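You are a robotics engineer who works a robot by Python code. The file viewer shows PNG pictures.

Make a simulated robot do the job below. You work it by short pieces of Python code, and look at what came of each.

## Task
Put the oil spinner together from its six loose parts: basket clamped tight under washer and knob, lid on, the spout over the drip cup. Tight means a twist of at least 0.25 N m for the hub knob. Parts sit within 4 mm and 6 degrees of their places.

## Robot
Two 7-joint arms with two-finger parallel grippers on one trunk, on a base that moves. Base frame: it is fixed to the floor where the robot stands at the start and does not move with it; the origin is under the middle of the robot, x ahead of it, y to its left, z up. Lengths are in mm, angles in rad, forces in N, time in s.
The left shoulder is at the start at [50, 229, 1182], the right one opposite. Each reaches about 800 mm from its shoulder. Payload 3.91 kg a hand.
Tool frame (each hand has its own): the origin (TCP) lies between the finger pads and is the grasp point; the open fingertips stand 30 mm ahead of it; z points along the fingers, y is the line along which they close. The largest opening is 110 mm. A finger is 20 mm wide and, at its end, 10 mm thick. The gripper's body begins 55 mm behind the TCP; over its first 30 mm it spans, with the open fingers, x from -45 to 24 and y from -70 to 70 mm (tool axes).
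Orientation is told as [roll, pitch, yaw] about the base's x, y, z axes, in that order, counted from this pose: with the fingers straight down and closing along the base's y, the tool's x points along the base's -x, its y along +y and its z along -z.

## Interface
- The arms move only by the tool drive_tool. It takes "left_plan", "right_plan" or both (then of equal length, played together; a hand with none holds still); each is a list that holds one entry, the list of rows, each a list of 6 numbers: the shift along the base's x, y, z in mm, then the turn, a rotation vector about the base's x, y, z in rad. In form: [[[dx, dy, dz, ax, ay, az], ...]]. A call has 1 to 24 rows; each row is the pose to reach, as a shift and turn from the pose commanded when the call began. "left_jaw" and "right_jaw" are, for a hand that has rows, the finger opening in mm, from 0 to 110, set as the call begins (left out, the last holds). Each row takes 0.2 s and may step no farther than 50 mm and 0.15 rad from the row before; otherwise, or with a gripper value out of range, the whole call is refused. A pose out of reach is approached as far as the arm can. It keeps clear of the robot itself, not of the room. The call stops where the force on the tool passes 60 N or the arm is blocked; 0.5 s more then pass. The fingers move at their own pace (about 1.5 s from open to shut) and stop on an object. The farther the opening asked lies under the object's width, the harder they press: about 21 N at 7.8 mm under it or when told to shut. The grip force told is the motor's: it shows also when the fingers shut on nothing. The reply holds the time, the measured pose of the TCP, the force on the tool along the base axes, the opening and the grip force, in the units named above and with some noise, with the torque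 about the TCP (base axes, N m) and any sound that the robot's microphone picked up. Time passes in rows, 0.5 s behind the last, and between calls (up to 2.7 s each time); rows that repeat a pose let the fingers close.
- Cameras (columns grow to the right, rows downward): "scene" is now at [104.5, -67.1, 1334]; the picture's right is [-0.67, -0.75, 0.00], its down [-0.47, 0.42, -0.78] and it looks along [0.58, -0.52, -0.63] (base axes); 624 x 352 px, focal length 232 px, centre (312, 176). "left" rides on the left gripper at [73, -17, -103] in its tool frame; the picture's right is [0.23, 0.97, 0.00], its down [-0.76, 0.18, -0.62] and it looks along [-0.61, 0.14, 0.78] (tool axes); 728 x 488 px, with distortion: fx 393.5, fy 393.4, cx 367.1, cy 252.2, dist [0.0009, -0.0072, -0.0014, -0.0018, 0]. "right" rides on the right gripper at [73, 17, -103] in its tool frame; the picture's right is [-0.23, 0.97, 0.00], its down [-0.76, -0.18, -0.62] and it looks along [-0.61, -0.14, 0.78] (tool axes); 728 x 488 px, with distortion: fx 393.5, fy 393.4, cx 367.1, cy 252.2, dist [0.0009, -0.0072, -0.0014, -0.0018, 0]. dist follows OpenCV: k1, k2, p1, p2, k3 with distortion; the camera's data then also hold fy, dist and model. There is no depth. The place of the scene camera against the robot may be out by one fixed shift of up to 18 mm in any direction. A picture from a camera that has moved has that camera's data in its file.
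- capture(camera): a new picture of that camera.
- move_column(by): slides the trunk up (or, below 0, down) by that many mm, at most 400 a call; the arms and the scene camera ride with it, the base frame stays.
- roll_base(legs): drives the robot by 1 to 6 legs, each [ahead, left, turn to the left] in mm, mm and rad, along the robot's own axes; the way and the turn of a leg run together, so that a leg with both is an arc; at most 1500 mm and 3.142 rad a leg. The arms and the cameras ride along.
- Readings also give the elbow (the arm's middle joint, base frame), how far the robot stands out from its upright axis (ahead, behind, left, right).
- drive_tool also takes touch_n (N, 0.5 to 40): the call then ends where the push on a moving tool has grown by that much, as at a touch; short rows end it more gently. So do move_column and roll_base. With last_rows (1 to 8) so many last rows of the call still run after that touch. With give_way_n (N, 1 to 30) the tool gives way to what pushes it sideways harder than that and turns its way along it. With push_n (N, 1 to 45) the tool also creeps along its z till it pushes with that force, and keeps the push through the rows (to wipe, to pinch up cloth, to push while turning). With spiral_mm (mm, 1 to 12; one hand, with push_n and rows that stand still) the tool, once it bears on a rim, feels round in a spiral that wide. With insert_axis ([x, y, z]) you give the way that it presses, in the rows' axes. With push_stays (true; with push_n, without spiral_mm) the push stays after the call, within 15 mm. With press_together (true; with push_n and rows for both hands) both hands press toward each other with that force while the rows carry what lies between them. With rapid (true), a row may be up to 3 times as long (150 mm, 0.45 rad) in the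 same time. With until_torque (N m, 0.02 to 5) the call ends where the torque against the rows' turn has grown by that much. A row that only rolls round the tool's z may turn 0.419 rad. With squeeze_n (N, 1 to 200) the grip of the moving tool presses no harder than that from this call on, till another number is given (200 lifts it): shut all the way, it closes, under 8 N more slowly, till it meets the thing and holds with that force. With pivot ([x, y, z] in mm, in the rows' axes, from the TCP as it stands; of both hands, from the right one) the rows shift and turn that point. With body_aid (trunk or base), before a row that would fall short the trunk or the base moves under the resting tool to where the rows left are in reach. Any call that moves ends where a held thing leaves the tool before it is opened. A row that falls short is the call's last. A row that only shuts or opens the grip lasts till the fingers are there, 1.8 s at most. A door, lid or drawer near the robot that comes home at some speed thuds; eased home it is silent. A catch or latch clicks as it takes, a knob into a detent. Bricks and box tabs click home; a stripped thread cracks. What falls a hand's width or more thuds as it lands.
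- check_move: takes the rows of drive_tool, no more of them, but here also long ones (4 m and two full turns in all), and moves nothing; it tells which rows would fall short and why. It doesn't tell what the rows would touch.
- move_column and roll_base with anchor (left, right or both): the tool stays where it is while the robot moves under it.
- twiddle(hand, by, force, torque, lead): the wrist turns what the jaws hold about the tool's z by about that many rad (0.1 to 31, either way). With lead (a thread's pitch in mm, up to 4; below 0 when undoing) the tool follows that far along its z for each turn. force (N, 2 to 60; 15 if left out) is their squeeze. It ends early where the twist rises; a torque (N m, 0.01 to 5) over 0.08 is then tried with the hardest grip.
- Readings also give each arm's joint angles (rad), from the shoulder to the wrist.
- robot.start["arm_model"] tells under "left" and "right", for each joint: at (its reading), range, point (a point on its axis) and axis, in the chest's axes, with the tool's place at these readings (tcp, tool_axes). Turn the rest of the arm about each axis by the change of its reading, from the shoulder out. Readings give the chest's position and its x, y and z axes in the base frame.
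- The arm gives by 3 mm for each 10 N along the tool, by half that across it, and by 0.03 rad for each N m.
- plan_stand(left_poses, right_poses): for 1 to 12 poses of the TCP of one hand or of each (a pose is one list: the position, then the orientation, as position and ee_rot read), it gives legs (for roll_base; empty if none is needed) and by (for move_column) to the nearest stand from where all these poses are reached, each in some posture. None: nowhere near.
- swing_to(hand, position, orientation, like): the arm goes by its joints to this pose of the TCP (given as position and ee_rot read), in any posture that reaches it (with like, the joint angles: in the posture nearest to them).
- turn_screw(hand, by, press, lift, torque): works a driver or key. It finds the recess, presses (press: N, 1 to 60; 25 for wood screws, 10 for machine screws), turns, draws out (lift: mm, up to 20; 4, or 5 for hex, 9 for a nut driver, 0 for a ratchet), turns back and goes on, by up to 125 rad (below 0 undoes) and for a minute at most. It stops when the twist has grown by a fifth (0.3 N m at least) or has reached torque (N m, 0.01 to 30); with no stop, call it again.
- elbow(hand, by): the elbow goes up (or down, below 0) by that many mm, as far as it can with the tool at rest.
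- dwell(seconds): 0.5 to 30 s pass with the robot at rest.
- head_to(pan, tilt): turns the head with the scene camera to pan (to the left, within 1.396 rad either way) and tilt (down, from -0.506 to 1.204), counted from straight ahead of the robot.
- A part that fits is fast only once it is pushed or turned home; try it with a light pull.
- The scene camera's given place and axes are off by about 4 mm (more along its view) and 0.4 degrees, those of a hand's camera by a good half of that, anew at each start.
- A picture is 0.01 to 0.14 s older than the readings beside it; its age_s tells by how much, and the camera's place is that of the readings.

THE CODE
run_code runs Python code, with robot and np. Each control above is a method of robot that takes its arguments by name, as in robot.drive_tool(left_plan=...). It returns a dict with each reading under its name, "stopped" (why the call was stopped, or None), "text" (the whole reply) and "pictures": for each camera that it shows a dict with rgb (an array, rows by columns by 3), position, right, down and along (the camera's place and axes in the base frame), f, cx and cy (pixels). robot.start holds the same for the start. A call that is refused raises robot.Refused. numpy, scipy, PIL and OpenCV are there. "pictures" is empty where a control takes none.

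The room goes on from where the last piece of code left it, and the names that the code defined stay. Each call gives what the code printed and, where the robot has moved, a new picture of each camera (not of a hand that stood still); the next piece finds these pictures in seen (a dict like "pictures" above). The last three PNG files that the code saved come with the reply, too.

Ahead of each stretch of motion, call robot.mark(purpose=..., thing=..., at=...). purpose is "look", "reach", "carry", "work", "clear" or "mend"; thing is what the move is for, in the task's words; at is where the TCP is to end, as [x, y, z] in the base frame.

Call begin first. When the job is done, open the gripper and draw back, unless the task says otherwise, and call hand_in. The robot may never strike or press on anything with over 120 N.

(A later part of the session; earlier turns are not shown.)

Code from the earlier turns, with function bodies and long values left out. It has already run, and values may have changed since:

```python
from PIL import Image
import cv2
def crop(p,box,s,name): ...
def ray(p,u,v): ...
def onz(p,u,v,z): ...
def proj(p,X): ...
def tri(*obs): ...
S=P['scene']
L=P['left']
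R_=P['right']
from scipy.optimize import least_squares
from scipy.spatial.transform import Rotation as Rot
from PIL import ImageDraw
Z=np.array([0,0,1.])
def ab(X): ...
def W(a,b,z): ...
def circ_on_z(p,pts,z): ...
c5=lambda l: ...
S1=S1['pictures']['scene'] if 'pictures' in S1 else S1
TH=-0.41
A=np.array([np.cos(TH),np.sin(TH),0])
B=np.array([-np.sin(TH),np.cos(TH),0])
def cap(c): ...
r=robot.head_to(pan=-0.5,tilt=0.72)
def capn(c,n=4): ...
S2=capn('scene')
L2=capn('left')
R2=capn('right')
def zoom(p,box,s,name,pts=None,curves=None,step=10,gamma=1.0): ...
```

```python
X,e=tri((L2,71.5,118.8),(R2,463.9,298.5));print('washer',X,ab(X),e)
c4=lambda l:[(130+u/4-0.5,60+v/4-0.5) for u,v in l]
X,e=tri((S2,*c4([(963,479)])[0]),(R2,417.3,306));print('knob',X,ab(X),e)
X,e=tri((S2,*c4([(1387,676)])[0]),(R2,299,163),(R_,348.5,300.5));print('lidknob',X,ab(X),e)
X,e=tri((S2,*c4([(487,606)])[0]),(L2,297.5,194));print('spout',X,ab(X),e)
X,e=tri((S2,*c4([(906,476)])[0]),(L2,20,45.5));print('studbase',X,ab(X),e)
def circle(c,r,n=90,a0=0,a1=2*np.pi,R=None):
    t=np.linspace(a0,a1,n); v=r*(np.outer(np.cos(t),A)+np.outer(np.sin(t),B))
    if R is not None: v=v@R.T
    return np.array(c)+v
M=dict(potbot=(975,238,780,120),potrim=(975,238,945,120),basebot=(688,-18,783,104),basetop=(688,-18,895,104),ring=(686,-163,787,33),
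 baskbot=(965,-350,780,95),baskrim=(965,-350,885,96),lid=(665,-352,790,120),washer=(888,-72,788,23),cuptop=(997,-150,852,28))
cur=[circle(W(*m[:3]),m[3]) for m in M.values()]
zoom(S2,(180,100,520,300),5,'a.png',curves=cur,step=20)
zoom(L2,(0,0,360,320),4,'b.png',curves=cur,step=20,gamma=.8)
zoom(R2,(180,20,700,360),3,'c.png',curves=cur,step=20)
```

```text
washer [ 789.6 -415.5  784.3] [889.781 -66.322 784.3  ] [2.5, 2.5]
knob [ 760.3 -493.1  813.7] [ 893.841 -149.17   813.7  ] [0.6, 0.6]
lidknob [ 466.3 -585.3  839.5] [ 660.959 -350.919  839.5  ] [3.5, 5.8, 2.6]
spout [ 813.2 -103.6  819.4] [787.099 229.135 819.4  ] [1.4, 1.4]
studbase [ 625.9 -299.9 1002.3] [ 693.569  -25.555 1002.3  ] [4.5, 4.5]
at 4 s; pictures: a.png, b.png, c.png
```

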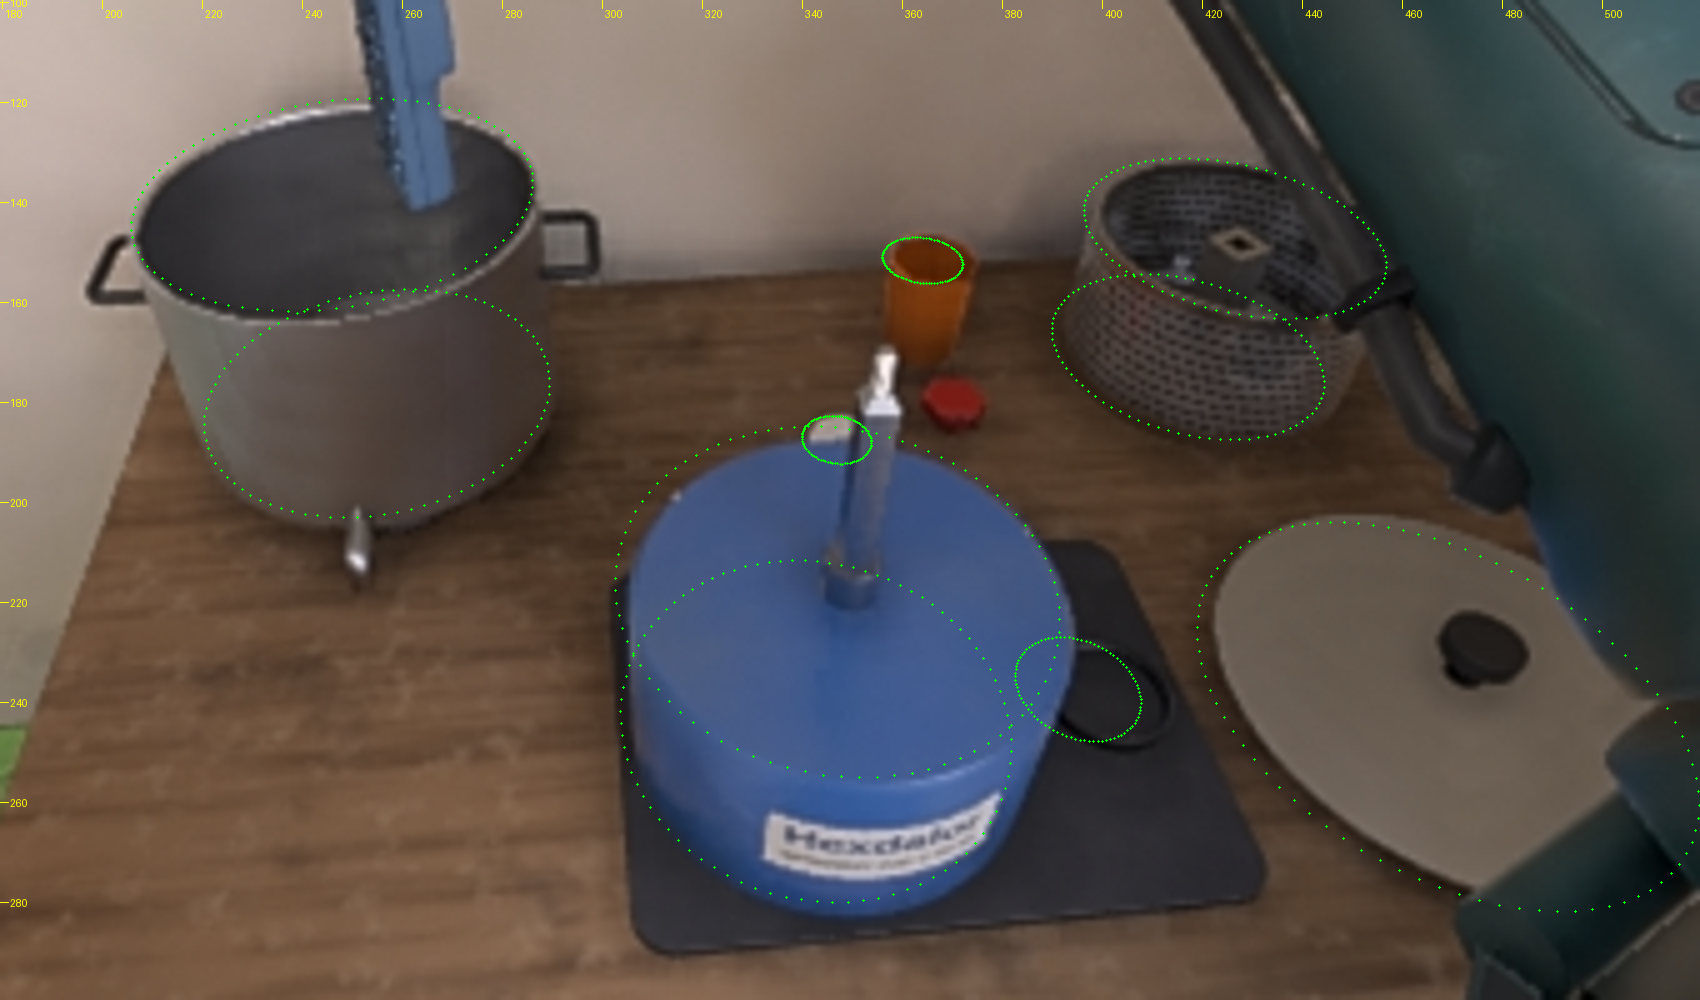

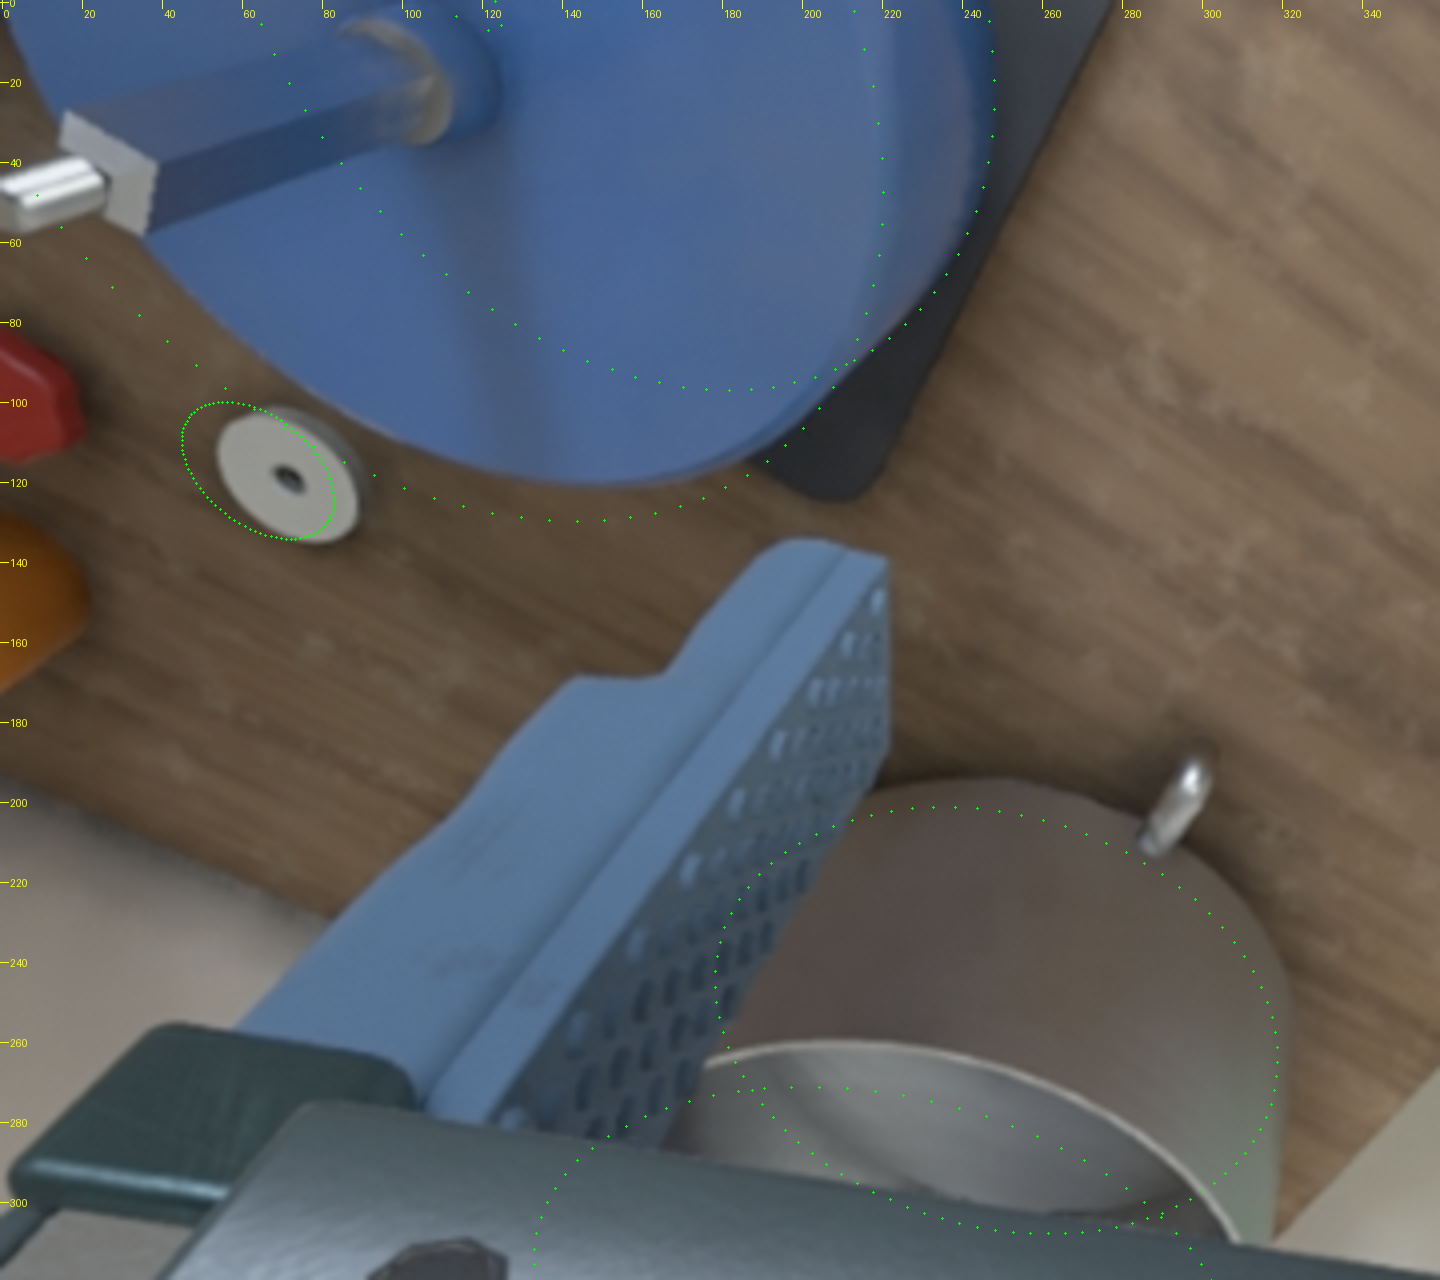

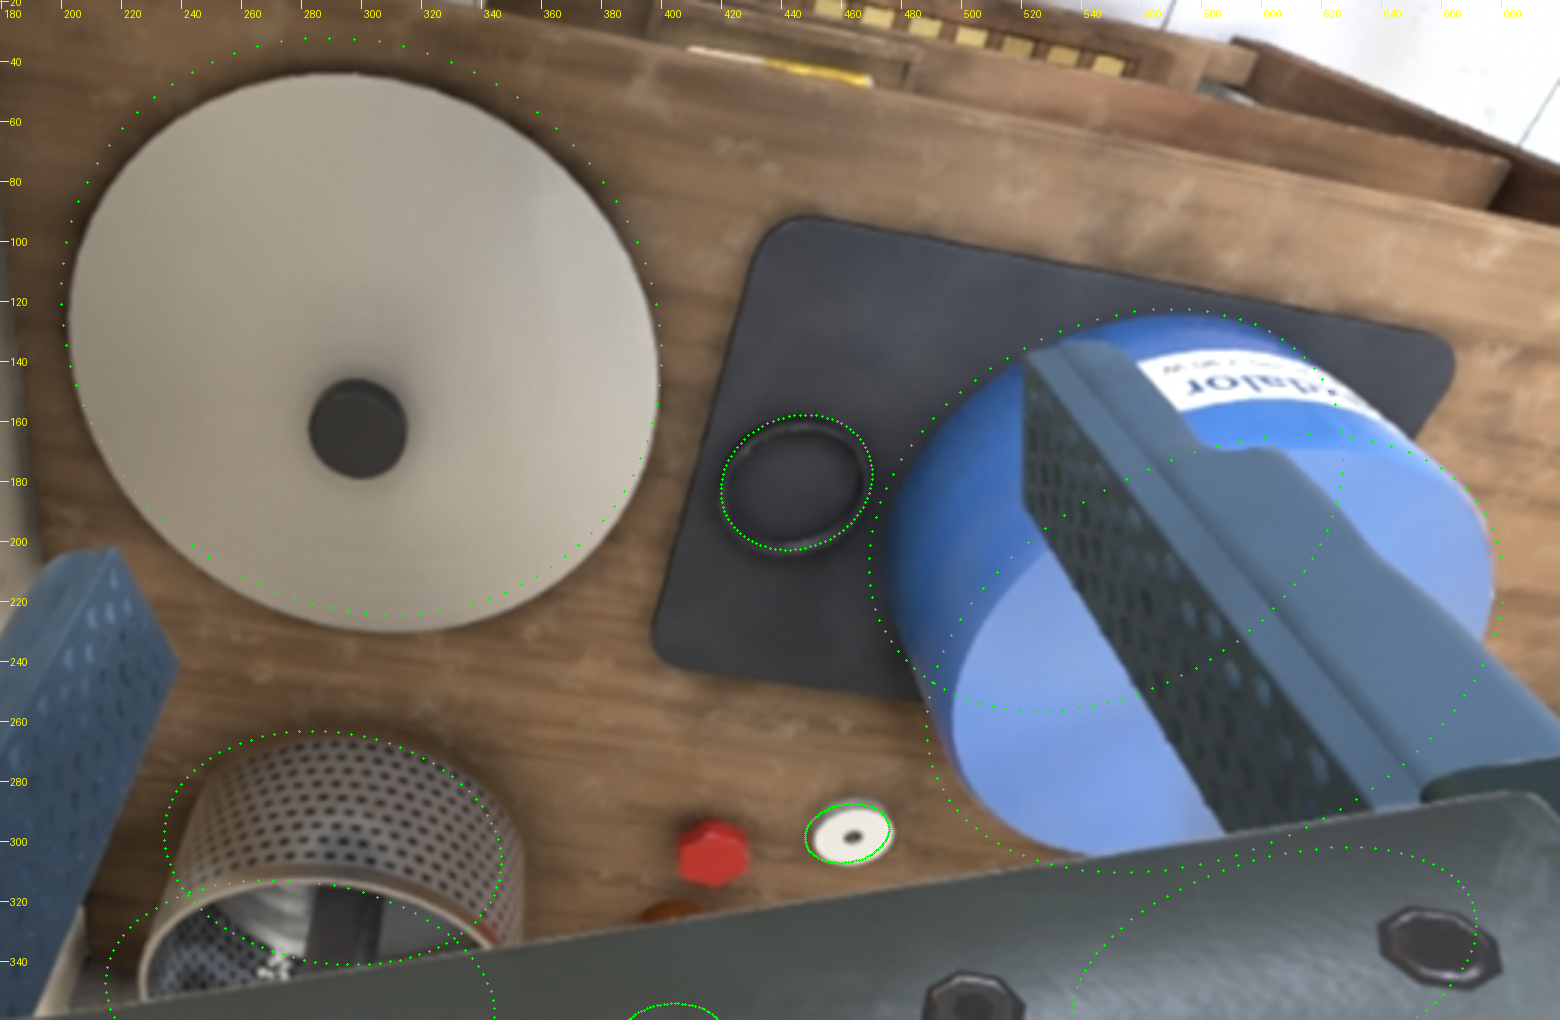

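```python
from scipy.ndimage import map_coordinates,gaussian_filter
from scipy.interpolate import splprep,splev
def snap(p,pts,w=2.0,closed=False,mode='edge',dens=4.0):
    pts=np.array(pts,float)
    if closed: pts=np.vstack([pts,pts[:1]])
    tck,_=splprep(pts.T,s=0,k=min(3,len(pts)-1),per=closed)
    Ln=np.linalg.norm(np.diff(pts,axis=0),axis=1).sum()
    t=np.linspace(0,1,int(np.clip(Ln/dens,6,40)),endpoint=not closed)
    c=np.array(splev(t,tck)).T; d=np.array(splev(t,tck,der=1)).T; d/=np.linalg.norm(d,axis=1)[:,None]; n=d[:,::-1]*[1,-1]
    img=gaussian_filter(p['rgb'].astype(float),(0.6,0.6,0)); s=np.arange(-w,w+.01,0.1); out=[]
    Q=c[:,None,:]+s[None,:,None]*n[:,None,:]
    prof=np.stack([map_coordinates(img[...,k],[Q[...,1],Q[...,0]],order=3,mode='nearest') for k in range(3)],-1)
    for i in range(len(c)):
        g=np.linalg.norm(np.gradient(prof[i],axis=0),axis=1) if mode=='edge' else (prof[i].sum(1)*(1 if mode=='ridge' else -1))
        j=g.argmax()
        if 0<j<len(s)-1: out.append(Q[i,j])
    return np.array(out)
CAL={'scene':np.zeros(6),'left':np.zeros(6),'right':np.zeros(6),'shift':np.zeros(3)}
def cal(p,C=None,dv=None):
    C=C or CAL; c=C[p['cam']]+(0 if dv is None else dv)
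    Rm=np.stack([p['right'],p['down'],p['along']],1)
    q=dict(p); q['position']=p['position']+Rm@c[:3]
    if p['cam']=='scene': q['position']=q['position']+Rot.from_euler('z',p.get('heading',0)).apply(C['shift'])
    R2_=Rm@Rot.from_rotvec(c[3:]/1000).as_matrix()
    q['right'],q['down'],q['along']=R2_.T
    return q
def norm_pts(p,uv):
    uv=np.atleast_2d(np.array(uv,float))
    K=np.array([[p['f'],0,p['cx']],[0,p.get('fy',p['f']),p['cy']],[0,0,1.]])
    return cv2.undistortPoints(uv[:,None,:],K,np.array(p.get('dist',np.zeros(5)),float))[:,0,:]
def circ_res(p,xy,c,r,Rm=np.eye(3)):
    # signed pixel distance of normalised pts xy to projected circle
    Rc=np.stack([p['right'],p['down'],p['along']],0)
    H=Rc@np.stack([Rm[:,0],Rm[:,1],np.array(c)-p['position']],1)
    Hi=np.linalg.inv(H); h=np.c_[xy,np.ones(len(xy))]
    w=h@Hi.T; q=w[:,:2]/w[:,2:]; rho=np.linalg.norm(q,axis=1); e=q/rho[:,None]
    J=(Hi[None,:2,:2]-q[:,:,None]*Hi[None,2:3,:2])/w[:,2,None,None]
    g=np.einsum('ni,nij->nj',e,J)
    return (rho-r)/np.linalg.norm(g,axis=1)*p['f']
def zz(box,s): return lambda l:[(box[0]+u/s-.5,box[1]+v/s-.5) for u,v in l]
s2=zz((180,100),5); l2=zz((0,0),4); r2=zz((180,20),3); l2c=zz((160,170),7); l2a=zz((0,0),7); r2b=zz((210,240),5.5); l0=zz((0,0),3); r0=zz((240,160),3.5)
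V=dict(S=S,S1=S1,S2=S2,L=L,L2=L2,R=R_,R2=R2)
OB=[]
def add(name,v,pts,**k):
    e=snap(V[v],pts,**k); OB.append((name,v,norm_pts(V[v],e),e))
add('potrim','S2',s2([(135,240),(165,180),(230,135),(300,113),(365,107)]),mode='edge',w=1.5) ; OB.pop()
add('potrim','S2',s2([(150,278),(200,310),(280,321),(370,311),(440,287),(500,248),(530,205)]),mode='ridge',w=1.5)
add('potrimI','S2',s2([(139,240),(168,183),(232,138),(300,117),(365,111)]),w=1.5)
add('potrimI','S2',s2([(455,117),(500,138),(528,175)]),w=1.5)
add('potrim','S',c5([(150,240),(200,254),(280,252),(370,234)]),mode='ridge',w=1.5)
add('potrimI','S',c5([(131,215),(162,168),(232,124),(310,103)]),w=1.5)
add('potrimI','S',c5([(445,95),(485,110),(504,135)]),w=1.5)
add('potrim','L2',l2c([(130,668),(250,642),(380,636),(550,660),(720,715),(870,795),(980,890),(1035,970)]),mode='ridge')
add('potbot','L2',l2c([(440,187),(530,175),(640,173),(760,197)]))
add('potbot','L2',l2c([(960,295),(1040,365),(1100,445),(1135,520)]))
add('potbot','S2',s2([(215,460),(260,505),(335,530)]))
add('potbot','S2',s2([(450,508),(500,473),(540,420)]))
add('basetop','S2',s2([(632,610),(660,520),(720,470),(790,444)]))
add('basetop','S2',s2([(900,448),(970,478),(1030,530),(1068,600)]))
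add('basetop','S',c5([(590,410),(610,370),(660,328),(720,304)]))
add('basetop','S',c5([(770,295),(820,295),(880,312),(925,358)]))
add('basetop','L2',l2([(150,245),(220,325),(290,385),(400,447),(500,477),(600,487),(690,477)]))
add('basetop','L2',l2([(8,20),(30,70),(52,112)]))
add('basetop','L',l0([(172,535),(168,590),(183,650),(215,705)]))
add('basetop','L',l0([(520,838),(580,822),(635,788)]))
add('basetop','R2',r2([(955,755),(985,805),(1030,838),(1085,854)]))
add('basetop','R2',r2([(1470,520),(1490,560),(1495,595),(1485,635)]))
add('basebot','S2',s2([(650,800),(700,860),(770,903),(850,914),(920,895),(975,848)]))
add('basebot','R2',r2([(890,600),(887,540),(910,470),(960,405),(1015,362)]))
add('basebot','R2',r2([(1085,330),(1150,314),(1210,316),(1260,335)]))
add('basebot','L',l0([(360,373),(420,350),(490,352),(560,385),(585,402)]))
add('basebot','L',l0([(680,480),(710,535),(722,590)]))
add('basebot','S',c5([(640,600),(690,636),(760,650),(850,632),(910,590),(942,540)]))
add('lid','R2',r2([(68,320),(100,185),(200,102),(340,73),(480,110),(600,210),(658,370),(630,500),(530,600),(390,632),(240,590),(120,475)]),closed=True)
add('lid','R',r0([(330,606),(220,560),(140,485),(122,400),(180,305),(290,243),(400,231),(520,265),(620,350),(645,440),(605,535),(530,587)]))
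add('lid','S2',s2([(1460,885),(1350,825),(1260,735),(1215,630),(1250,550),(1350,516),(1440,528),(1520,560)]))
add('lid','S',c5([(1320,326),(1240,322),(1150,352),(1103,420),(1140,490),(1230,536),(1330,544),(1410,513)]))
add('washer','L2',l2a([(380,790),(400,742),(460,725),(540,755),(605,820),(627,885),(600,937),(545,952),(470,925),(405,860)]),closed=True,w=1.2)
add('washer','R2',r2b([(1327,330),(1350,292),(1405,272),(1455,283),(1474,318),(1450,358),(1395,377),(1345,365)]),closed=True,w=1.2)
add('baskrim','R2',r2b([(98,610),(105,540),(170,470),(280,420),(410,404),(540,422),(660,470),(725,518)]),mode='ridge')
add('baskrimI','S2',s2([(1103,215),(1125,180),(1180,163),(1250,168)]),w=1.5)
add('baskrimI','S',c5([(1010,135),(1032,100),(1100,80),(1135,80)]),w=1.5)
add('baskrim','S',c5([(1030,162),(1100,180),(1170,179)]),w=1.2,mode='ridge')
add('lidknob','R2',r2([(309,430),(322,464),(360,479),(395,464),(408,430)]))
add('lidknob','S2',s2([(1440,635),(1465,612),(1505,622),(1527,655)]),w=1.5)
add('lidknob','R',r0([(339,495),(352,522),(382,533),(412,522),(424,495)]))
PT=[('washerc','L2',(71.5,118.8)),('washerc','R2',(463.9,298.5))]
PT=[('knob','S2',s2([(954,399)])[0]),('knob','R2',(417.3,305.7)),('knob','L',l0([(138,728)])[0]),('knob','S',c5([(913,281)])[0]),
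    ('ringc','R2',r2([(796,486)])[0]),('ringc','L',l0([(186,378)])[0]),('ringc','R',r0([(760,506)])[0]),('ringc','S',c5([(1015,467)])[0]),('ringc','S1',(930/2.5-.5,236/2.5-.5))]
G=dict(pot=[960,235,780,945,117],base=[686,-18,783,890,99,100],lid=[675,-352,790,117],washer=[889,-68,786,23],bask=[965,-345,885,90],lidknob=[675,-352,835,18],knob=[905,-150,805],ringc=[687,-163,786])
def circles(G):
    p=G['pot'];b=G['base'];k=G['bask']
    return dict(potrim=(W(p[0],p[1],p[3]),p[4]-1.3),potrimI=(W(p[0],p[1],p[3]),p[4]-2.6),potbot=(W(*p[:3]),p[4]),basebot=(W(*b[:3]),b[5]),basetop=(W(b[0],b[1],b[3]),b[4]),
      lid=(W(*G['lid'][:3]),G['lid'][3]),washer=(W(*G['washer'][:3]),G['washer'][3]),baskrim=(W(*k[:3]),k[3]-1.3),baskrimI=(W(*k[:3]),k[3]-1.3),lidknob=(W(*G['lidknob'][:3]),G['lidknob'][3]))
def extra(G): return [(G['lidknob'][0]-G['lid'][0])/.3,(G['lidknob'][1]-G['lid'][1])/.3,(G['base'][2]-G['pot'][2]-3)/2,(G['washer'][2]-G['pot'][2]-7)/2]
def bundle(verbose=True):
    global G,CAL,DV
    gk=list(G);ck=list(CAL);vk=sorted({o[1] for o in OB}|{o[1] for o in PT})
    x0=np.concatenate([np.array(G[k],float) for k in gk]+[CAL[k] for k in ck]+[np.zeros(6)]*len(vk))
    def un(x):
        i=0;g={};c={};d={}
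        for k in gk: g[k]=x[i:i+len(G[k])];i+=len(G[k])
        for k in ck: c[k]=x[i:i+len(CAL[k])];i+=len(CAL[k])
        for k in vk: d[k]=x[i:i+6];i+=6
        return g,c,d
    def f(x,rep=False):
        g,c,d=un(x);cc=circles(g);vs={k:cal(V[k],c,d[k]) for k in vk};R=[]
        for n,v,xy,_ in OB:
            e=circ_res(vs[v],xy,*cc[n]); R.append(e/0.4*np.sqrt(min(1,6/len(e))))
            if rep and np.sqrt((e**2).mean())>0.45: print(n,v,len(e),e.mean().round(2),e.std().round(2))
        for n,v,uv in PT:
            e=proj(vs[v],W(*g[n][:3]))[0]-uv; R.append(e/0.7)
            if rep and np.abs(e).max()>.8: print(n,v,e)
        R+= [c['scene']/[2.5,2.5,4,4,4,4],c['left']/[1.4,1.4,2.3,2.3,2.3,2.3],c['right']/[1.4,1.4,2.3,2.3,2.3,2.3],c['shift']/8,extra(g)]
        R+=[d[k]/[.4,.4,.4,.7,.7,.7] for k in vk]
        return np.concatenate(R)
    r=least_squares(f,x0,loss='soft_l1',f_scale=2)
    G,CAL,DV=un(r.x); f(r.x,True)
    sd=un(np.sqrt(np.diag(np.linalg.pinv(r.jac.T@r.jac))))
    if verbose:
        for k in G: print(k,G[k].round(1),'+-',sd[0][k].round(1))
        for k in CAL: print(k,CAL[k].round(1),'+-',sd[1][k].round(1))
        print('cost',r.cost,{k:np.abs(v).max().round(1) for k,v in DV.items()})
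bundle()
```

```text
potrim S2 17 -0.04 0.46
potbot S2 7 -0.54 0.76
basetop L2 37 0.07 0.5
basetop L 15 -0.09 0.52
basetop L 10 0.29 0.48
basetop R2 14 0.0 0.5
basebot S2 16 -0.26 1.3
basebot L 16 -0.04 0.82
ringc R [0.611 1.099]
pot [957.2 237.  783.5 940.6 116.7] +- [2.7 1.8 2.7 2.2 0.6]
base [683.2 -15.6 786.3 893.8  97.7  99.4] +- [1.7 1.4 2.3 2.1 0.3 0.4]
lid [ 674.  -348.1  791.1  118.8] +- [1.8 1.5 2.2 0.3]
washer [887.9 -66.2 788.3  21.4] +- [2.2 1.6 2.4 0.2]
bask [ 953.8 -334.6  885.2   91.7] +- [3.  1.7 2.7 0.5]
lidknob [ 673.9 -348.1  826.8   19. ] +- [1.8 1.5 2.2 0.2]
knob [ 906.2 -142.4  799. ] +- [3.1 1.7 3. ]
ringc [ 682.9 -164.   791.5] +- [2.  1.5 2.6]
scene [-0.6 -0.3  8.1 -2.1 -7.4 -2.9] +- [2.2 2.3 3.7 2.  2.1 1.5]
left [-0.4  0.4 -3.3 -4.4 -1.9  2.4] +- [1.2 1.2 2.  2.1 1.8 1.8]
right [ 0.5 -0.6  1.6  0.7  2.5  0.8] +- [1.3 1.2 1.9 1.7 1.9 1.5]
shift [ 6.5 -3.4 -8.7] +- [3.1 3.1 3.8]
cost 100.89675065268209 {'L': np.float64(0.1), 'L2': np.float64(0.2), 'R': np.float64(0.1), 'R2': np.float64(0.1), 'S': np.float64(0.4), 'S1': np.float64(0.1), 'S2': np.float64(0.6)}
at 4 s; pictures: none, as the robot has not moved
```

```python
AM=robot.start['arm_model']
R0=np.diag([-1.,1,-1])
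def Rrpy(rpy): return Rot.from_euler('xyz',rpy).as_matrix()@R0
def rpy_of(Rm): return Rot.from_matrix(Rm@R0.T).as_euler('xyz')
def Ryaw(deg): return Rrpy([0,0,TH+np.radians(deg)])   # yaw relative to table
def rv(v): return cv2.Rodrigues(np.array(v,float))[0]
def fk(h,q):
    m=AM[h];Rm=np.eye(3);t=np.zeros(3);pts=[]
    for i in range(7):
        p=np.array(m['point'][i]);ax=np.array(m['axis'][i]);ax=ax/np.linalg.norm(ax)
        pts.append(Rm@p+t)
        Ri=rv(ax*(q[i]-m['at'][i])); t=t+Rm@(p-Ri@p); Rm=Rm@Ri
    T=np.diag([-1.,1,-1])
    return Rm@np.array(m['tcp'])+t,Rm@T,np.array(pts)
def stand(a,b,hd,z): return W(a,b,z),rv([0,0,TH+np.radians(hd)])
def ik(h,st,p,Rm,q0,swivel=None):
    c,Rc=st; pl=Rc.T@(p-c);Rl=Rc.T@Rm; rg=np.array(AM[h]['range'])
    q0=np.clip(q0,rg[:,0]+.03,rg[:,1]-.03)
    def f(q):
        x,Rq,pts=fk(h,q)
        r=[x-pl,200*cv2.Rodrigues(Rq@Rl.T)[0].ravel(),(q-q0)*(.5 if swivel is None else .01)]
        if swivel is not None: r.append([(sw(h,pts)-swivel)*.1])
        return np.concatenate(r)
    r=least_squares(f,q0,bounds=(rg[:,0]+.02,rg[:,1]-.02)); x,Rq,pts=fk(h,r.x)
    return r.x,np.linalg.norm(r.fun[:6]),pts@Rc.T+c
def sw(h,pts):  # 0 elbow down, 90 outward, 180 up
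    s,e,w=pts[1],pts[3],pts[5];u=(w-s)/np.linalg.norm(w-s);d=-Z+u*u[2];d/=np.linalg.norm(d);o=np.cross(u,d)*(1 if h=='left' else -1)
    return np.degrees(np.arctan2((e-s)@o,(e-s)@d))
def cyl_d(X,c,r,z1):
    dr=np.hypot(X[:,0]-c[0],X[:,1]-c[1])-r; dz=X[:,2]-z1
    return np.where((dr>0)&(dz>0),np.hypot(dr,dz),np.maximum(dr,dz))
def clear(pts,p,ztop=1052):
    seg=lambda a,b:np.linspace(a,b,12)
    X=np.vstack([seg(pts[1],pts[3]),seg(pts[3],pts[4]),seg(pts[4],pts[5]),seg(pts[5],p+(pts[5]-p)*.4)])
    H=np.linspace(W(833,-50,1030),W(833,20,1030),5)
    return dict(pot=round(cyl_d(X,W(683,-16,0),117,ztop).min()),handle=round(np.linalg.norm(X[:,None]-H[None],axis=2).min()),wall=round((X@B).min()+505))
qR=np.array([1.0,0.8,0.5,1.2,0.5,1.2,0.])
for hd,b0,z in [(45,-130,1182),(55,-130,1182),(55,-160,1182),(55,-130,1120),(65,-130,1182),(65,-170,1182)]:
    st=stand(222,b0,hd,z);print('stand',hd,b0,z)
    for n,p,y in [('basket',W(954,-335,870),180),('washer',W(888,-66,814),180),('knob',W(906,-142,816),180),('lid',W(674,-348,835),180),('spindle',W(683,-16,1040),180),('above',W(683,-16,1170),180)]:
        for s_ in (90,120):
            q,e,pts=ik('right',st,p,Ryaw(y),qR,s_)
            print('  ',n,s_,round(sw('right',pts)),round(e,1),q.round(2),ab(pts[3]).round(0),clear(pts,p))
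o=robot.check_move(right_plan=[[[200,200,0,0,0,1.0]]]);print(o)
```

```text
tand 55 -130 1182
   basket 90 -17 0.3 [ 0.55  0.66  1.17  1.09  2.84  1.88 -0.38] [ 681. -233.  988.] {'pot': 100, 'handle': 223, 'wall': 170}
   basket 120 -17 0.4 [ 0.55  0.66  1.17  1.09  2.84  1.88 -0.38] [ 681. -233.  988.] {'pot': 100, 'handle': 223, 'wall': 170}
   washer 90 -18 0.3 [0.59 0.18 0.77 1.31 2.84 1.85 0.14] [ 598. -111.  939.] {'pot': -40, 'handle': 46, 'wall': 285}
   washer 120 -17 0.4 [0.59 0.18 0.77 1.31 2.84 1.85 0.14] [ 598. -111.  939.] {'pot': -40, 'handle': 46, 'wall': 285}
   knob 90 -17 0.3 [ 0.56  0.27  0.91  1.32  2.84  1.86 -0.03] [ 613. -139.  939.] {'pot': 4, 'handle': 100, 'wall': 285}
   knob 120 -17 0.4 [ 0.56  0.27  0.91  1.32  2.84  1.86 -0.03] [ 613. -139.  939.] {'pot': 4, 'handle': 100, 'wall': 285}
   lid 90 -37 0.8 [ 0.56 -0.01  1.78  2.21  2.54  1.99 -1.14] [545. -98. 917.] {'pot': 43, 'handle': 284, 'wall': 157}
   lid 120 -37 1.0 [ 0.56 -0.01  1.78  2.21  2.54  1.99 -1.13] [545. -98. 917.] {'pot': 44, 'handle': 284, 'wall': 157}
   spindle 90 -81 84.6 [ 1.51 -0.38  1.36  1.95  1.54  1.99 -0.61] [ 528.   77. 1167.] {'pot': 62, 'handle': 139, 'wall': 285}
   spindle 120 -81 84.6 [ 1.5  -0.38  1.36  1.95  1.54  1.99 -0.61] [ 528.   77. 1167.] {'pot': 62, 'handle': 139, 'wall': 285}
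   above 90 -96 81.2 [ 1.96 -0.38  1.45  1.76  1.14  1.99 -0.48] [ 515.   58. 1297.] {'pot': 194, 'handle': 242, 'wall': 285}
   above 120 -96 81.2 [ 1.96 -0.38  1.45  1.76  1.14  1.99 -0.48] [ 515.   58. 1297.] {'pot': 194, 'handle': 242, 'wall': 285}
stand 55 -160 1182
   basket 90 -17 0.3 [ 0.58  0.62  1.12  1.13  2.84  1.89 -0.33] [ 677. -247.  983.] {'pot': 114, 'handle': 234, 'wall': 170}
   basket 120 -17 0.4 [ 0.58  0.62  1.12  1.13  2.84  1.89 -0.33] [ 677. -247.  983.] {'pot': 114, 'handle': 234, 'wall': 170}
   washer 90 -18 0.3 [0.63 0.17 0.71 1.25 2.84 1.83 0.2 ] [ 600. -131.  946.] {'pot': -27, 'handle': 47, 'wall': 255}
   washer 120 -18 0.4 [0.63 0.17 0.71 1.25 2.84 1.83 0.2 ] [ 600. -131.  946.] {'pot': -27, 'handle': 47, 'wall': 255}
   knob 90 -17 0.3 [0.59 0.25 0.85 1.29 2.84 1.85 0.04] [ 613. -158.  942.] {'pot': 18, 'handle': 103, 'wall': 255}
   knob 120 -17 0.4 [0.59 0.25 0.85 1.29 2.84 1.85 0.04] [ 613. -158.  942.] {'pot': 18, 'handle': 103, 'wall': 255}
   lid 90 -37 0.8 [ 0.56 -0.1   1.71  2.25  2.54  1.99 -1.04] [ 522. -111.  917.] {'pot': 69, 'handle': 298, 'wall': 157}
   lid 120 -37 1.0 [ 0.56 -0.1   1.71  2.25  2.55  1.99 -1.04] [ 522. -111.  917.] {'pot': 69, 'handle': 298, 'wall': 157}
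   spindle 90 -30 111.8 [ 0.59 -0.38  0.41  2.15  2.25  1.99  0.06] [452. -43. 951.] {'pot': 7, 'handle': 171, 'wall': 255}
   spindle 120 -30 111.8 [ 0.59 -0.38  0.41  2.15  2.25  1.99  0.06] [452. -43. 951.] {'pot': 7, 'handle': 171, 'wall': 255}
   above 90 -147 7.1 [ 2.8  -0.38  2.55  1.9   0.55  1.22  0.24] [ 417.  -98. 1452.] {'pot': 194, 'handle': 261, 'wall': 255}
   above 120 -147 7.1 [ 2.8  -0.38  2.55  1.9   0.55  1.22  0.24] [ 417.  -98. 1452.] {'pot': 194, 'handle': 261, 'wall': 255}
stand 55 -130 1120
   basket 90 -25 1.1 [ 0.72  0.69  1.17  1.16  2.66  1.99 -0.48] [ 700. -213.  954.] {'pot': 81, 'handle': 210, 'wall': 170}
   basket 120 -25 1.4 [ 0.72  0.69  1.17  1.16  2.67  1.99 -0.48] [ 700. -214.  953.] {'pot': 82, 'handle': 210, 'wall': 170}
   washer 90 -24 1.0 [0.71 0.15 0.81 1.42 2.7  1.99 0.03] [607. -84. 898.] {'pot': -59, 'handle': 50, 'wall': 285}
   washer 120 -24 1.3 [0.71 0.15 0.8  1.42 2.7  1.99 0.04] [607. -85. 897.] {'pot': -58, 'handle': 50, 'wall': 285}
   knob 90 -25 1.0 [ 0.7   0.24  0.95  1.42  2.67  1.99 -0.15] [ 626. -109.  900.] {'pot': -21, 'handle': 98, 'wall': 285}
   knob 120 -25 1.3 [ 0.69  0.24  0.95  1.42  2.67  1.99 -0.15] [ 626. -109.  899.] {'pot': -21, 'handle': 99, 'wall': 285}
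   lid 90 -52 0.6 [ 0.84  0.14  1.77  2.31  2.18  1.99 -1.43] [618. -74. 913.] {'pot': -30, 'handle': 233, 'wall': 157}
   lid 120 -52 0.7 [ 0.84  0.14  1.77  2.31  2.19  1.99 -1.43] [618. -74. 913.] {'pot': -30, 'handle': 234, 'wall': 157}
   spindle 90 -87 83.8 [ 1.71 -0.38  1.37  1.9   1.35  1.99 -0.59] [ 526.   74. 1164.] {'pot': 63, 'handle': 140, 'wall': 285}
   spindle 120 -87 83.8 [ 1.7  -0.38  1.36  1.9   1.35  1.99 -0.59] [ 526.   74. 1163.] {'pot': 63, 'handle': 140, 'wall': 285}
   above 90 -148 0.5 [ 2.93 -0.38  2.49  1.85  0.44  1.37  0.25] [ 397.  -97. 1402.] {'pot': 194, 'handle': 263, 'wall': 285}
   above 120 -148 0.5 [ 2.93 -0.38  2.49  1.85  0.44  1.37  0.25] [ 397.  -97. 1402.] {'pot': 194, 'handle': 263, 'wall': 285}
stand 65 -130 1182
   basket 90 -17 0.3 [ 0.35  0.77  1.47  1.1   2.84  1.88 -0.46] [ 690. -211.  986.] {'pot': 76, 'handle': 207, 'wall': 170}
   basket 120 -17 0.4 [ 0.35  0.77  1.47  1.1   2.84  1.88 -0.46] [ 690. -212.  986.] {'pot': 76, 'handle': 207, 'wall': 170}
   washer 90 -17 0.3 [0.49 0.25 0.99 1.43 2.84 1.9  0.05] [598. -85. 926.] {'pot': -57, 'handle': 46, 'wall': 324}
   washer 120 -17 0.4 [0.49 0.25 0.99 1.43 2.84 1.9  0.05] [598. -85. 926.] {'pot': -57, 'handle': 46, 'wall': 324}
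   knob 90 -17 0.3 [ 0.46  0.34  1.15  1.41  2.84  1.89 -0.12] [ 617. -112.  929.] {'pot': -17, 'handle': 96, 'wall': 324}
   knob 120 -17 0.4 [ 0.46  0.34  1.15  1.41  2.84  1.89 -0.12] [ 617. -112.  929.] {'pot': -17, 'handle': 96, 'wall': 324}
   lid 90 -37 0.8 [ 0.53  0.19  2.05  2.17  2.53  1.99 -1.27] [580. -83. 917.] {'pot': 6, 'handle': 261, 'wall': 157}
   lid 120 -37 1.0 [ 0.53  0.19  2.05  2.17  2.53  1.99 -1.27] [579. -83. 917.] {'pot': 6, 'handle': 261, 'wall': 157}
   spindle 90 -72 30.4 [ 1.36 -0.38  1.19  2.23  1.54  1.99 -0.68] [ 484.  122. 1126.] {'pot': 65, 'handle': 162, 'wall': 324}
   spindle 120 -72 30.4 [ 1.35 -0.38  1.19  2.23  1.54  1.99 -0.68] [ 484.  122. 1126.] {'pot': 64, 'handle': 162, 'wall': 324}
   above 90 -81 27.3 [ 1.74 -0.38  1.09  2.07  1.15  1.99 -0.67] [ 483.  122. 1240.] {'pot': 187, 'handle': 257, 'wall': 324}
   above 120 -81 27.3 [ 1.74 -0.38  1.09  2.07  1.15  1.99 -0.67] [ 483.  122. 1240.] {'pot': 187, 'handle': 257, 'wall': 324}
stand 65 -170 1182
   basket 90 -17 0.3 [ 0.4   0.7   1.38  1.17  2.84  1.91 -0.39] [ 685. -230.  978.] {'pot': 97, 'handle': 222, 'wall': 170}
   basket 120 -16 0.4 [ 0.4   0.7   1.38  1.17  2.84  1.91 -0.39] [ 685. -230.  978.] {'pot': 97, 'handle': 222, 'wall': 170}
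   washer 90 -17 0.3 [0.54 0.24 0.91 1.37 2.84 1.88 0.14] [ 600. -112.  932.] {'pot': -39, 'handle': 47, 'wall': 284}
   washer 120 -17 0.4 [0.54 0.24 0.91 1.37 2.84 1.88 0.14] [ 600. -112.  932.] {'pot': -39, 'handle': 47, 'wall': 284}
   knob 90 -17 0.3 [ 0.49  0.32  1.07  1.39  2.84  1.88 -0.03] [ 615. -138.  932.] {'pot': 3, 'handle': 101, 'wall': 284}
   knob 120 -17 0.4 [ 0.49  0.32  1.06  1.39  2.84  1.88 -0.03] [ 615. -138.  932.] {'pot': 3, 'handle': 101, 'wall': 284}
   lid 90 -37 0.8 [ 0.56  0.06  1.96  2.24  2.54  1.99 -1.16] [552. -94. 917.] {'pot': 35, 'handle': 279, 'wall': 157}
   lid 120 -37 1.0 [ 0.56  0.06  1.96  2.24  2.54  1.99 -1.16] [552. -94. 917.] {'pot': 36, 'handle': 280, 'wall': 157}
   spindle 90 -74 49.3 [ 1.4  -0.38  1.23  2.08  1.57  1.99 -0.54] [ 485.   84. 1138.] {'pot': 64, 'handle': 153, 'wall': 284}
   spindle 120 -74 49.3 [ 1.4  -0.38  1.23  2.08  1.57  1.99 -0.54] [ 485.   84. 1138.] {'pot': 64, 'handle': 153, 'wall': 284}
   above 90 -85 47.1 [ 1.8  -0.38  1.21  1.92  1.19  1.99 -0.51] [ 482.   79. 1255.] {'pot': 194, 'handle': 251, 'wall': 284}
   above 120 -85 47.1 [ 1.8  -0.38  1.21  1.92  1.19  1.99 -0.51] [ 483.   79. 1255.] {'pot': 194, 'handle': 251, 'wall': 284}
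{'stopped': None, 'text': 'right hand would fall short: row 1 (row 1: the arm would meet the other arm; short by 206.0 mm and 0.733 rad; another posture of the arm reaches the last pose; with body_aid the robot looks for a place from which the rows are in reach)', 'right hand would fall short': 'row 1 (row 1: the arm would meet the other arm; short by 206.0 mm and 0.733 rad; another posture of the arm reaches the last pose; with body_aid the robot looks for a place from which the rows are in reach)', 'pictures': {}}
at 4 s; pictures: scene
```

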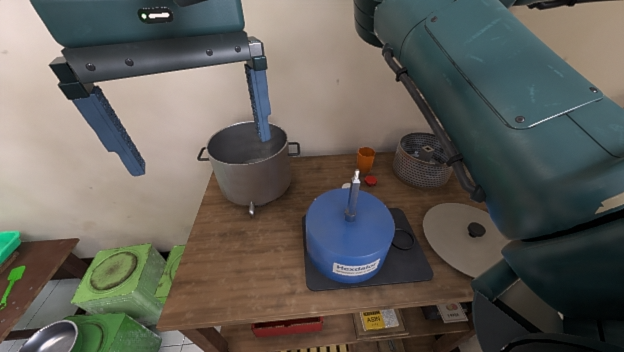

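```python
qR=np.array([1.3,0.7,-1.3,1.0,-1.5,1.5,0.])
print(sw('right',fk('right',robot.start['right_joint angles'])[2]),sw('left',fk('left',robot.start['left_joint angles'])[2]))
for hd,b0,z in [(40,-130,1182),(50,-130,1182),(50,-165,1182),(60,-150,1182)]:
    st=stand(222,b0,hd,z);print('stand',hd,b0,z)
    for n,p,y in [('basket',W(954,-335,870),180),('washer',W(888,-66,814),180),('knob',W(906,-142,816),180),('lid',W(674,-348,835),180),('spindle',W(683,-16,1040),180),('above',W(683,-16,1170),180)]:
        for s_ in ((90,120) if n in('washer','lid') else (90,)):
            q,e,pts=ik('right',st,p,Ryaw(y),qR,s_)
            print('  ',n,round(sw('right',pts)),round(e,1),q.round(2),ab(pts[3]).round(0),list(clear(pts,p).values()))
for hd in (40,50):
    st=stand(221,94,hd,1182);print('stand',hd)
    for n,p,y in [('pre',W(842,237,1000),90),('pick',W(842,237,901),90),('lift',W(842,237,1000),90),('above',W(683,-131,1180),180),('place',W(683,-131,1012),180)]:
        q,e,pts=ik('right',st,p,Ryaw(y),qR,80)
        print('  ',n,round(sw('right',pts)),round(e,1),q.round(2),ab(pts[3]).round(0),ab(pts[5]).round(0))
```

```text
-100.45020271635128 95.11844418967083
stand 40 -130 1182
   basket 90 0.0 [ 0.97  1.22 -1.1   0.93 -1.67  1.38  0.37] [ 673. -423. 1120.] [264, 310, 82]
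   washer 90 0.0 [ 1.17  0.77 -1.44  1.01 -1.74  1.29  0.95] [ 704. -287. 1091.] [79, 58, 218]
   washer 120 0.0 [ 1.5   0.72 -2.13  1.01 -1.27  1.03  0.93] [ 717. -263. 1153.] [77, 55, 232]
   knob 90 0.0 [ 1.08  0.93 -1.34  1.07 -1.75  1.29  0.83] [ 697. -340. 1092.] [133, 120, 165]
   lid 90 0.0 [ 2.03  2.14 -2.43  2.18 -2.04  1.35  0.9 ] [ 478. -564. 1099.] [215, 338, -59]
   lid 120 0.0 [ 1.08  1.87 -1.81  2.18 -1.89  0.92  1.1 ] [ 550. -548. 1212.] [215, 338, -43]
   spindle 90 0.0 [ 1.69  0.89 -1.56  1.93 -1.47  1.64  1.74] [ 714. -314. 1207.] [64, 173, 191]
   above 90 0.0 [ 1.99  0.82 -1.54  1.77 -1.22  1.84  1.7 ] [ 703. -303. 1274.] [194, 263, 202]
stand 50 -130 1182
   basket 90 0.0 [-0.07  1.38 -0.05  1.06 -1.69  1.38  0.37] [ 673. -422. 1120.] [241, 310, 83]
   washer 90 0.0 [ 0.95  1.06 -1.22  1.23 -1.78  1.29  1.02] [ 720. -300. 1091.] [84, 59, 205]
   washer 120 0.0 [ 1.54  1.03 -2.16  1.23 -1.35  0.99  1.02] [ 738. -270. 1166.] [84, 57, 235]
   knob 90 0.0 [ 0.71  1.2  -0.96  1.26 -1.78  1.29  0.87] [ 706. -349. 1092.] [135, 120, 156]
   lid 90 0.0 [ 1.89  2.45 -2.25  2.21 -2.06  1.35  0.77] [ 452. -537. 1099.] [215, 338, -32]
   lid 120 0.0 [ 1.33  2.18 -2.09  2.21 -1.92  0.92  0.98] [ 527. -532. 1212.] [215, 338, -27]
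   spindle 90 0.0 [ 1.76  1.17 -1.63  2.09 -1.45  1.64  1.8 ] [ 730. -312. 1207.] [64, 173, 193]
   above 90 0.0 [ 2.18  1.07 -1.72  1.92 -1.16  1.83  1.76] [ 719. -302. 1275.] [194, 263, 203]
stand 50 -165 1182
   basket 90 0.0 [ 0.17  1.37 -0.29  1.09 -1.69  1.38  0.45] [ 681. -445. 1120.] [265, 310, 60]
   washer 90 0.0 [ 1.05  0.97 -1.31  1.15 -1.76  1.29  1.04] [ 725. -303. 1091.] [85, 59, 202]
   washer 120 0.0 [ 1.52  0.93 -2.15  1.15 -1.32  1.    1.03] [ 739. -275. 1161.] [84, 58, 230]
   knob 90 0.0 [ 0.87  1.13 -1.11  1.21 -1.77  1.29  0.91] [ 715. -357. 1092.] [137, 120, 148]
   lid 90 0.0 [ 1.92  2.35 -2.32  2.25 -2.08  1.36  0.92] [ 483. -568. 1099.] [215, 338, -63]
   lid 120 0.0 [ 1.28  2.07 -2.04  2.25 -1.96  0.93  1.14] [ 560. -554. 1212.] [215, 338, -49]
   spindle 90 0.0 [ 1.72  1.05 -1.59  1.99 -1.46  1.64  1.82] [ 737. -311. 1207.] [64, 173, 194]
   above 90 0.0 [ 2.08  0.97 -1.63  1.83 -1.19  1.84  1.78] [ 725. -301. 1274.] [194, 263, 204]
stand 60 -150 1182
   basket 90 0.0 [ 2.21  1.9  -2.31  1.14 -1.7   1.38  0.37] [ 673. -423. 1120.] [227, 310, 82]
   washer 90 0.0 [ 0.52  1.24 -0.77  1.35 -1.81  1.29  1.06] [ 730. -306. 1091.] [86, 60, 199]
   washer 120 0.0 [ 1.59  1.27 -2.22  1.35 -1.4   0.96  1.07] [ 751. -274. 1172.] [87, 58, 231]
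   knob 90 0.0 [-0.02  1.29 -0.21  1.36 -1.81  1.3   0.9 ] [ 711. -354. 1092.] [136, 120, 151]
   lid 109 0.1 [ 1.57  2.55 -2.19  2.23 -1.98  1.09  0.83] [ 484. -529. 1171.] [215, 338, -24]
   lid 120 0.0 [ 1.39  2.44 -2.18  2.23 -1.94  0.92  0.91] [ 516. -522. 1212.] [215, 338, -17]
   spindle 90 0.0 [ 1.98  1.39 -1.84  2.18 -1.43  1.64  1.83] [ 742. -310. 1207.] [64, 173, 195]
   above 90 0.0 [ 2.55  1.24 -2.09  2.01 -1.12  1.83  1.8 ] [ 731. -300. 1275.] [194, 263, 205]
stand 40
   pre 80 0.0 [ 1.46  0.71 -1.34  1.23 -1.7   1.69  2.77] [ 716.  -34. 1158.] [ 842.  237. 1190.]
   pick 80 0.0 [ 1.26  0.68 -1.32  1.18 -1.81  1.53  2.74] [ 708.  -32. 1109.] [ 842.  237. 1091.]
   lift 80 0.0 [ 1.46  0.71 -1.34  1.23 -1.7   1.69  2.77] [ 716.  -34. 1158.] [ 842.  237. 1190.]
   above 80 0.0 [ 1.18  2.03 -0.64  2.08 -1.11  1.97  0.92] [ 504. -337. 1245.] [ 683. -131. 1370.]
   place 80 0.0 [ 1.82  2.1  -1.65  2.29 -1.57  1.76  0.89] [ 483. -348. 1146.] [ 683. -131. 1202.]
stand 50
   pre 80 0.0 [ 1.38  1.02 -1.26  1.45 -1.69  1.7   2.85] [ 737.  -42. 1154.] [ 842.  237. 1190.]
   pick 80 0.0 [ 1.11  0.98 -1.16  1.4  -1.82  1.54  2.82] [ 728.  -41. 1104.] [ 842.  237. 1091.]
   lift 80 0.0 [ 1.38  1.02 -1.26  1.45 -1.69  1.7   2.85] [ 737.  -42. 1154.] [ 842.  237. 1190.]
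   above 80 0.0 [ 1.34  2.34 -0.8   2.11 -1.09  1.98  0.81] [ 482. -315. 1243.] [ 683. -131. 1370.]
   place 80 0.0 [ 1.74  2.42 -1.54  2.32 -1.57  1.76  0.77] [ 458. -322. 1146.] [ 683. -131. 1202.]
at 4 s; pictures: none, as the robot has not moved
```

```python
from scipy.optimize import minimize
st1=stand(221,110,38,1280)
q_now=np.array(r['right_joint angles'])
qF=np.array([1.3,0.7,-1.3,1.2,1.4,-1.5,-0.3])
for z in (1060,901):
  for s_ in (70,90):
    q,e,pts=ik('right',st1,W(842,237,z),Ryaw(90),qF,s_);print(z,s_,round(e,1),q.round(2),ab(pts[3]).round(0))
qend=ik('right',st1,W(835,237,1060),Ryaw(90),qF,85)[0]
def jpath(h,st,qa,qb,n=12):
    c,Rc=st;T=[];Pt=[]
    for t in np.linspace(0,1,n):
        x,Rm,pts=fk(h,qa+(qb-qa)*t);T.append(Rc@x+c);Pt.append(pts@Rc.T+c)
    T=np.array(T);d=T[-1]-T[0];s=np.clip((T-T[0])@d/(d@d),0,1)
    return T,np.array(Pt),np.linalg.norm(T-T[0]-np.outer(s,d),axis=1).max(),min(T[0,2],T[-1,2])-T[:,2].min()
print('direct',jpath('right',st1,q_now,qend)[2:])
def body(T,Pt): return np.concatenate([np.linspace(Pt[:,1],Pt[:,3],4),np.linspace(Pt[:,3],Pt[:,5],6),np.linspace(Pt[:,5],T,4)]).reshape(-1,3)
c_,Rc_=st1;lh=np.linspace(Rc_@[349,-51,0]+c_,Rc_@[349,-51,215]+c_,4)
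def cost(qm,v=False):
    J=0
    for qa,qb in ((q_now,qm),(qm,qend)):
        T,Pt,dev,sink=jpath('right',st1,qa,qb,9);X=body(T,Pt)
        ds=cyl_d(X,W(683,-16,0),10,1045).min();dp=cyl_d(X,W(957,237,0),117,941).min();dl=np.linalg.norm(X[:,None]-lh,axis=2).min();wl=min(505+(X@B).min(),1090-(X@A).max())
        Ln=np.linalg.norm(np.diff(T,axis=0),axis=1).sum()
        J+=Ln+100*np.abs(qb-qa).max()+30*np.linalg.norm(qb-qa)+.3*(max(0,dev-130)**2+max(0,sink-20)**2+max(0,125-ds)**2+max(0,110-dp)**2+max(0,200-dl)**2+max(0,150-wl)**2)
        if v: print('len',round(Ln),'dev',round(dev),'sink',round(sink),'spindle',round(ds),'pot',round(dp),'left',round(dl),'wall',round(wl)); print(np.array([ab(t) for t in T]).round(0).T)
    return J
best=None
for g in ([1.2,0.1,0.2,1.0,1.2,0,0.2],[1.4,0.0,0.8,.8,1.4,0.5,0.2],[0.8,0.1,0.4,1.4,1.2,0,0.2]):
    o=minimize(cost,g,method='L-BFGS-B',bounds=[(a+.15,b-.15) for a,b in AM['right']['range']],options=dict(maxiter=40,eps=1e-3))
    print(o.fun,o.x.round(2))
    if best is None or o.fun<best.fun: best=o
qm=best.x;cost(qm,True)
```

```text
1060 70 0.0 [ 1.26  0.66 -1.12  1.23  1.25 -1.72 -0.42] [ 704.  -27. 1210.]
1060 90 0.0 [ 1.51  0.71 -1.56  1.23  1.54 -1.52 -0.38] [ 712.  -34. 1265.]
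901 70 0.0 [ 1.01  0.55 -1.12  1.01  1.1  -1.43 -0.53] [ 678.  -10. 1142.]
901 90 0.0 [ 1.2   0.59 -1.53  1.01  1.39 -1.27 -0.47] [ 695.   -8. 1184.]
direct (np.float64(640.3117057705057), np.float64(0.0))
4692.191038951828 [ 1.13 -0.14  0.71  0.79 -0.75  1.53 -0.62]
4298.683830367377 [ 2.43 -0.11  1.38  0.19  0.9   1.24  0.21]
2211.4855247476494 [-0.14  1.36 -0.09  2.36  0.54  1.86  0.3 ]
len 446 dev 154 sink 0 spindle 120 pot 353 left 208 wall 233
[[ 622.  570.  526.  497.  487.  493.  507.  520.  526.]
 [-186. -223. -238. -227. -194. -146.  -93.  -46.  -14.]
 [1246. 1256. 1290. 1336. 1377. 1402. 1402. 1379. 1339.]]
len 701 dev 144 sink 21 spindle 117 pot 98 left 198 wall 233
[[ 526.  591.  678.  760.  818.  845.  850.  843.  835.]
 [ -14.   76.  158.  229.  283.  314.  315.  286.  237.]
 [1339. 1346. 1325. 1272. 1199. 1123. 1063. 1039. 1060.]]
at 4 s; pictures: none, as the robot has not moved
```

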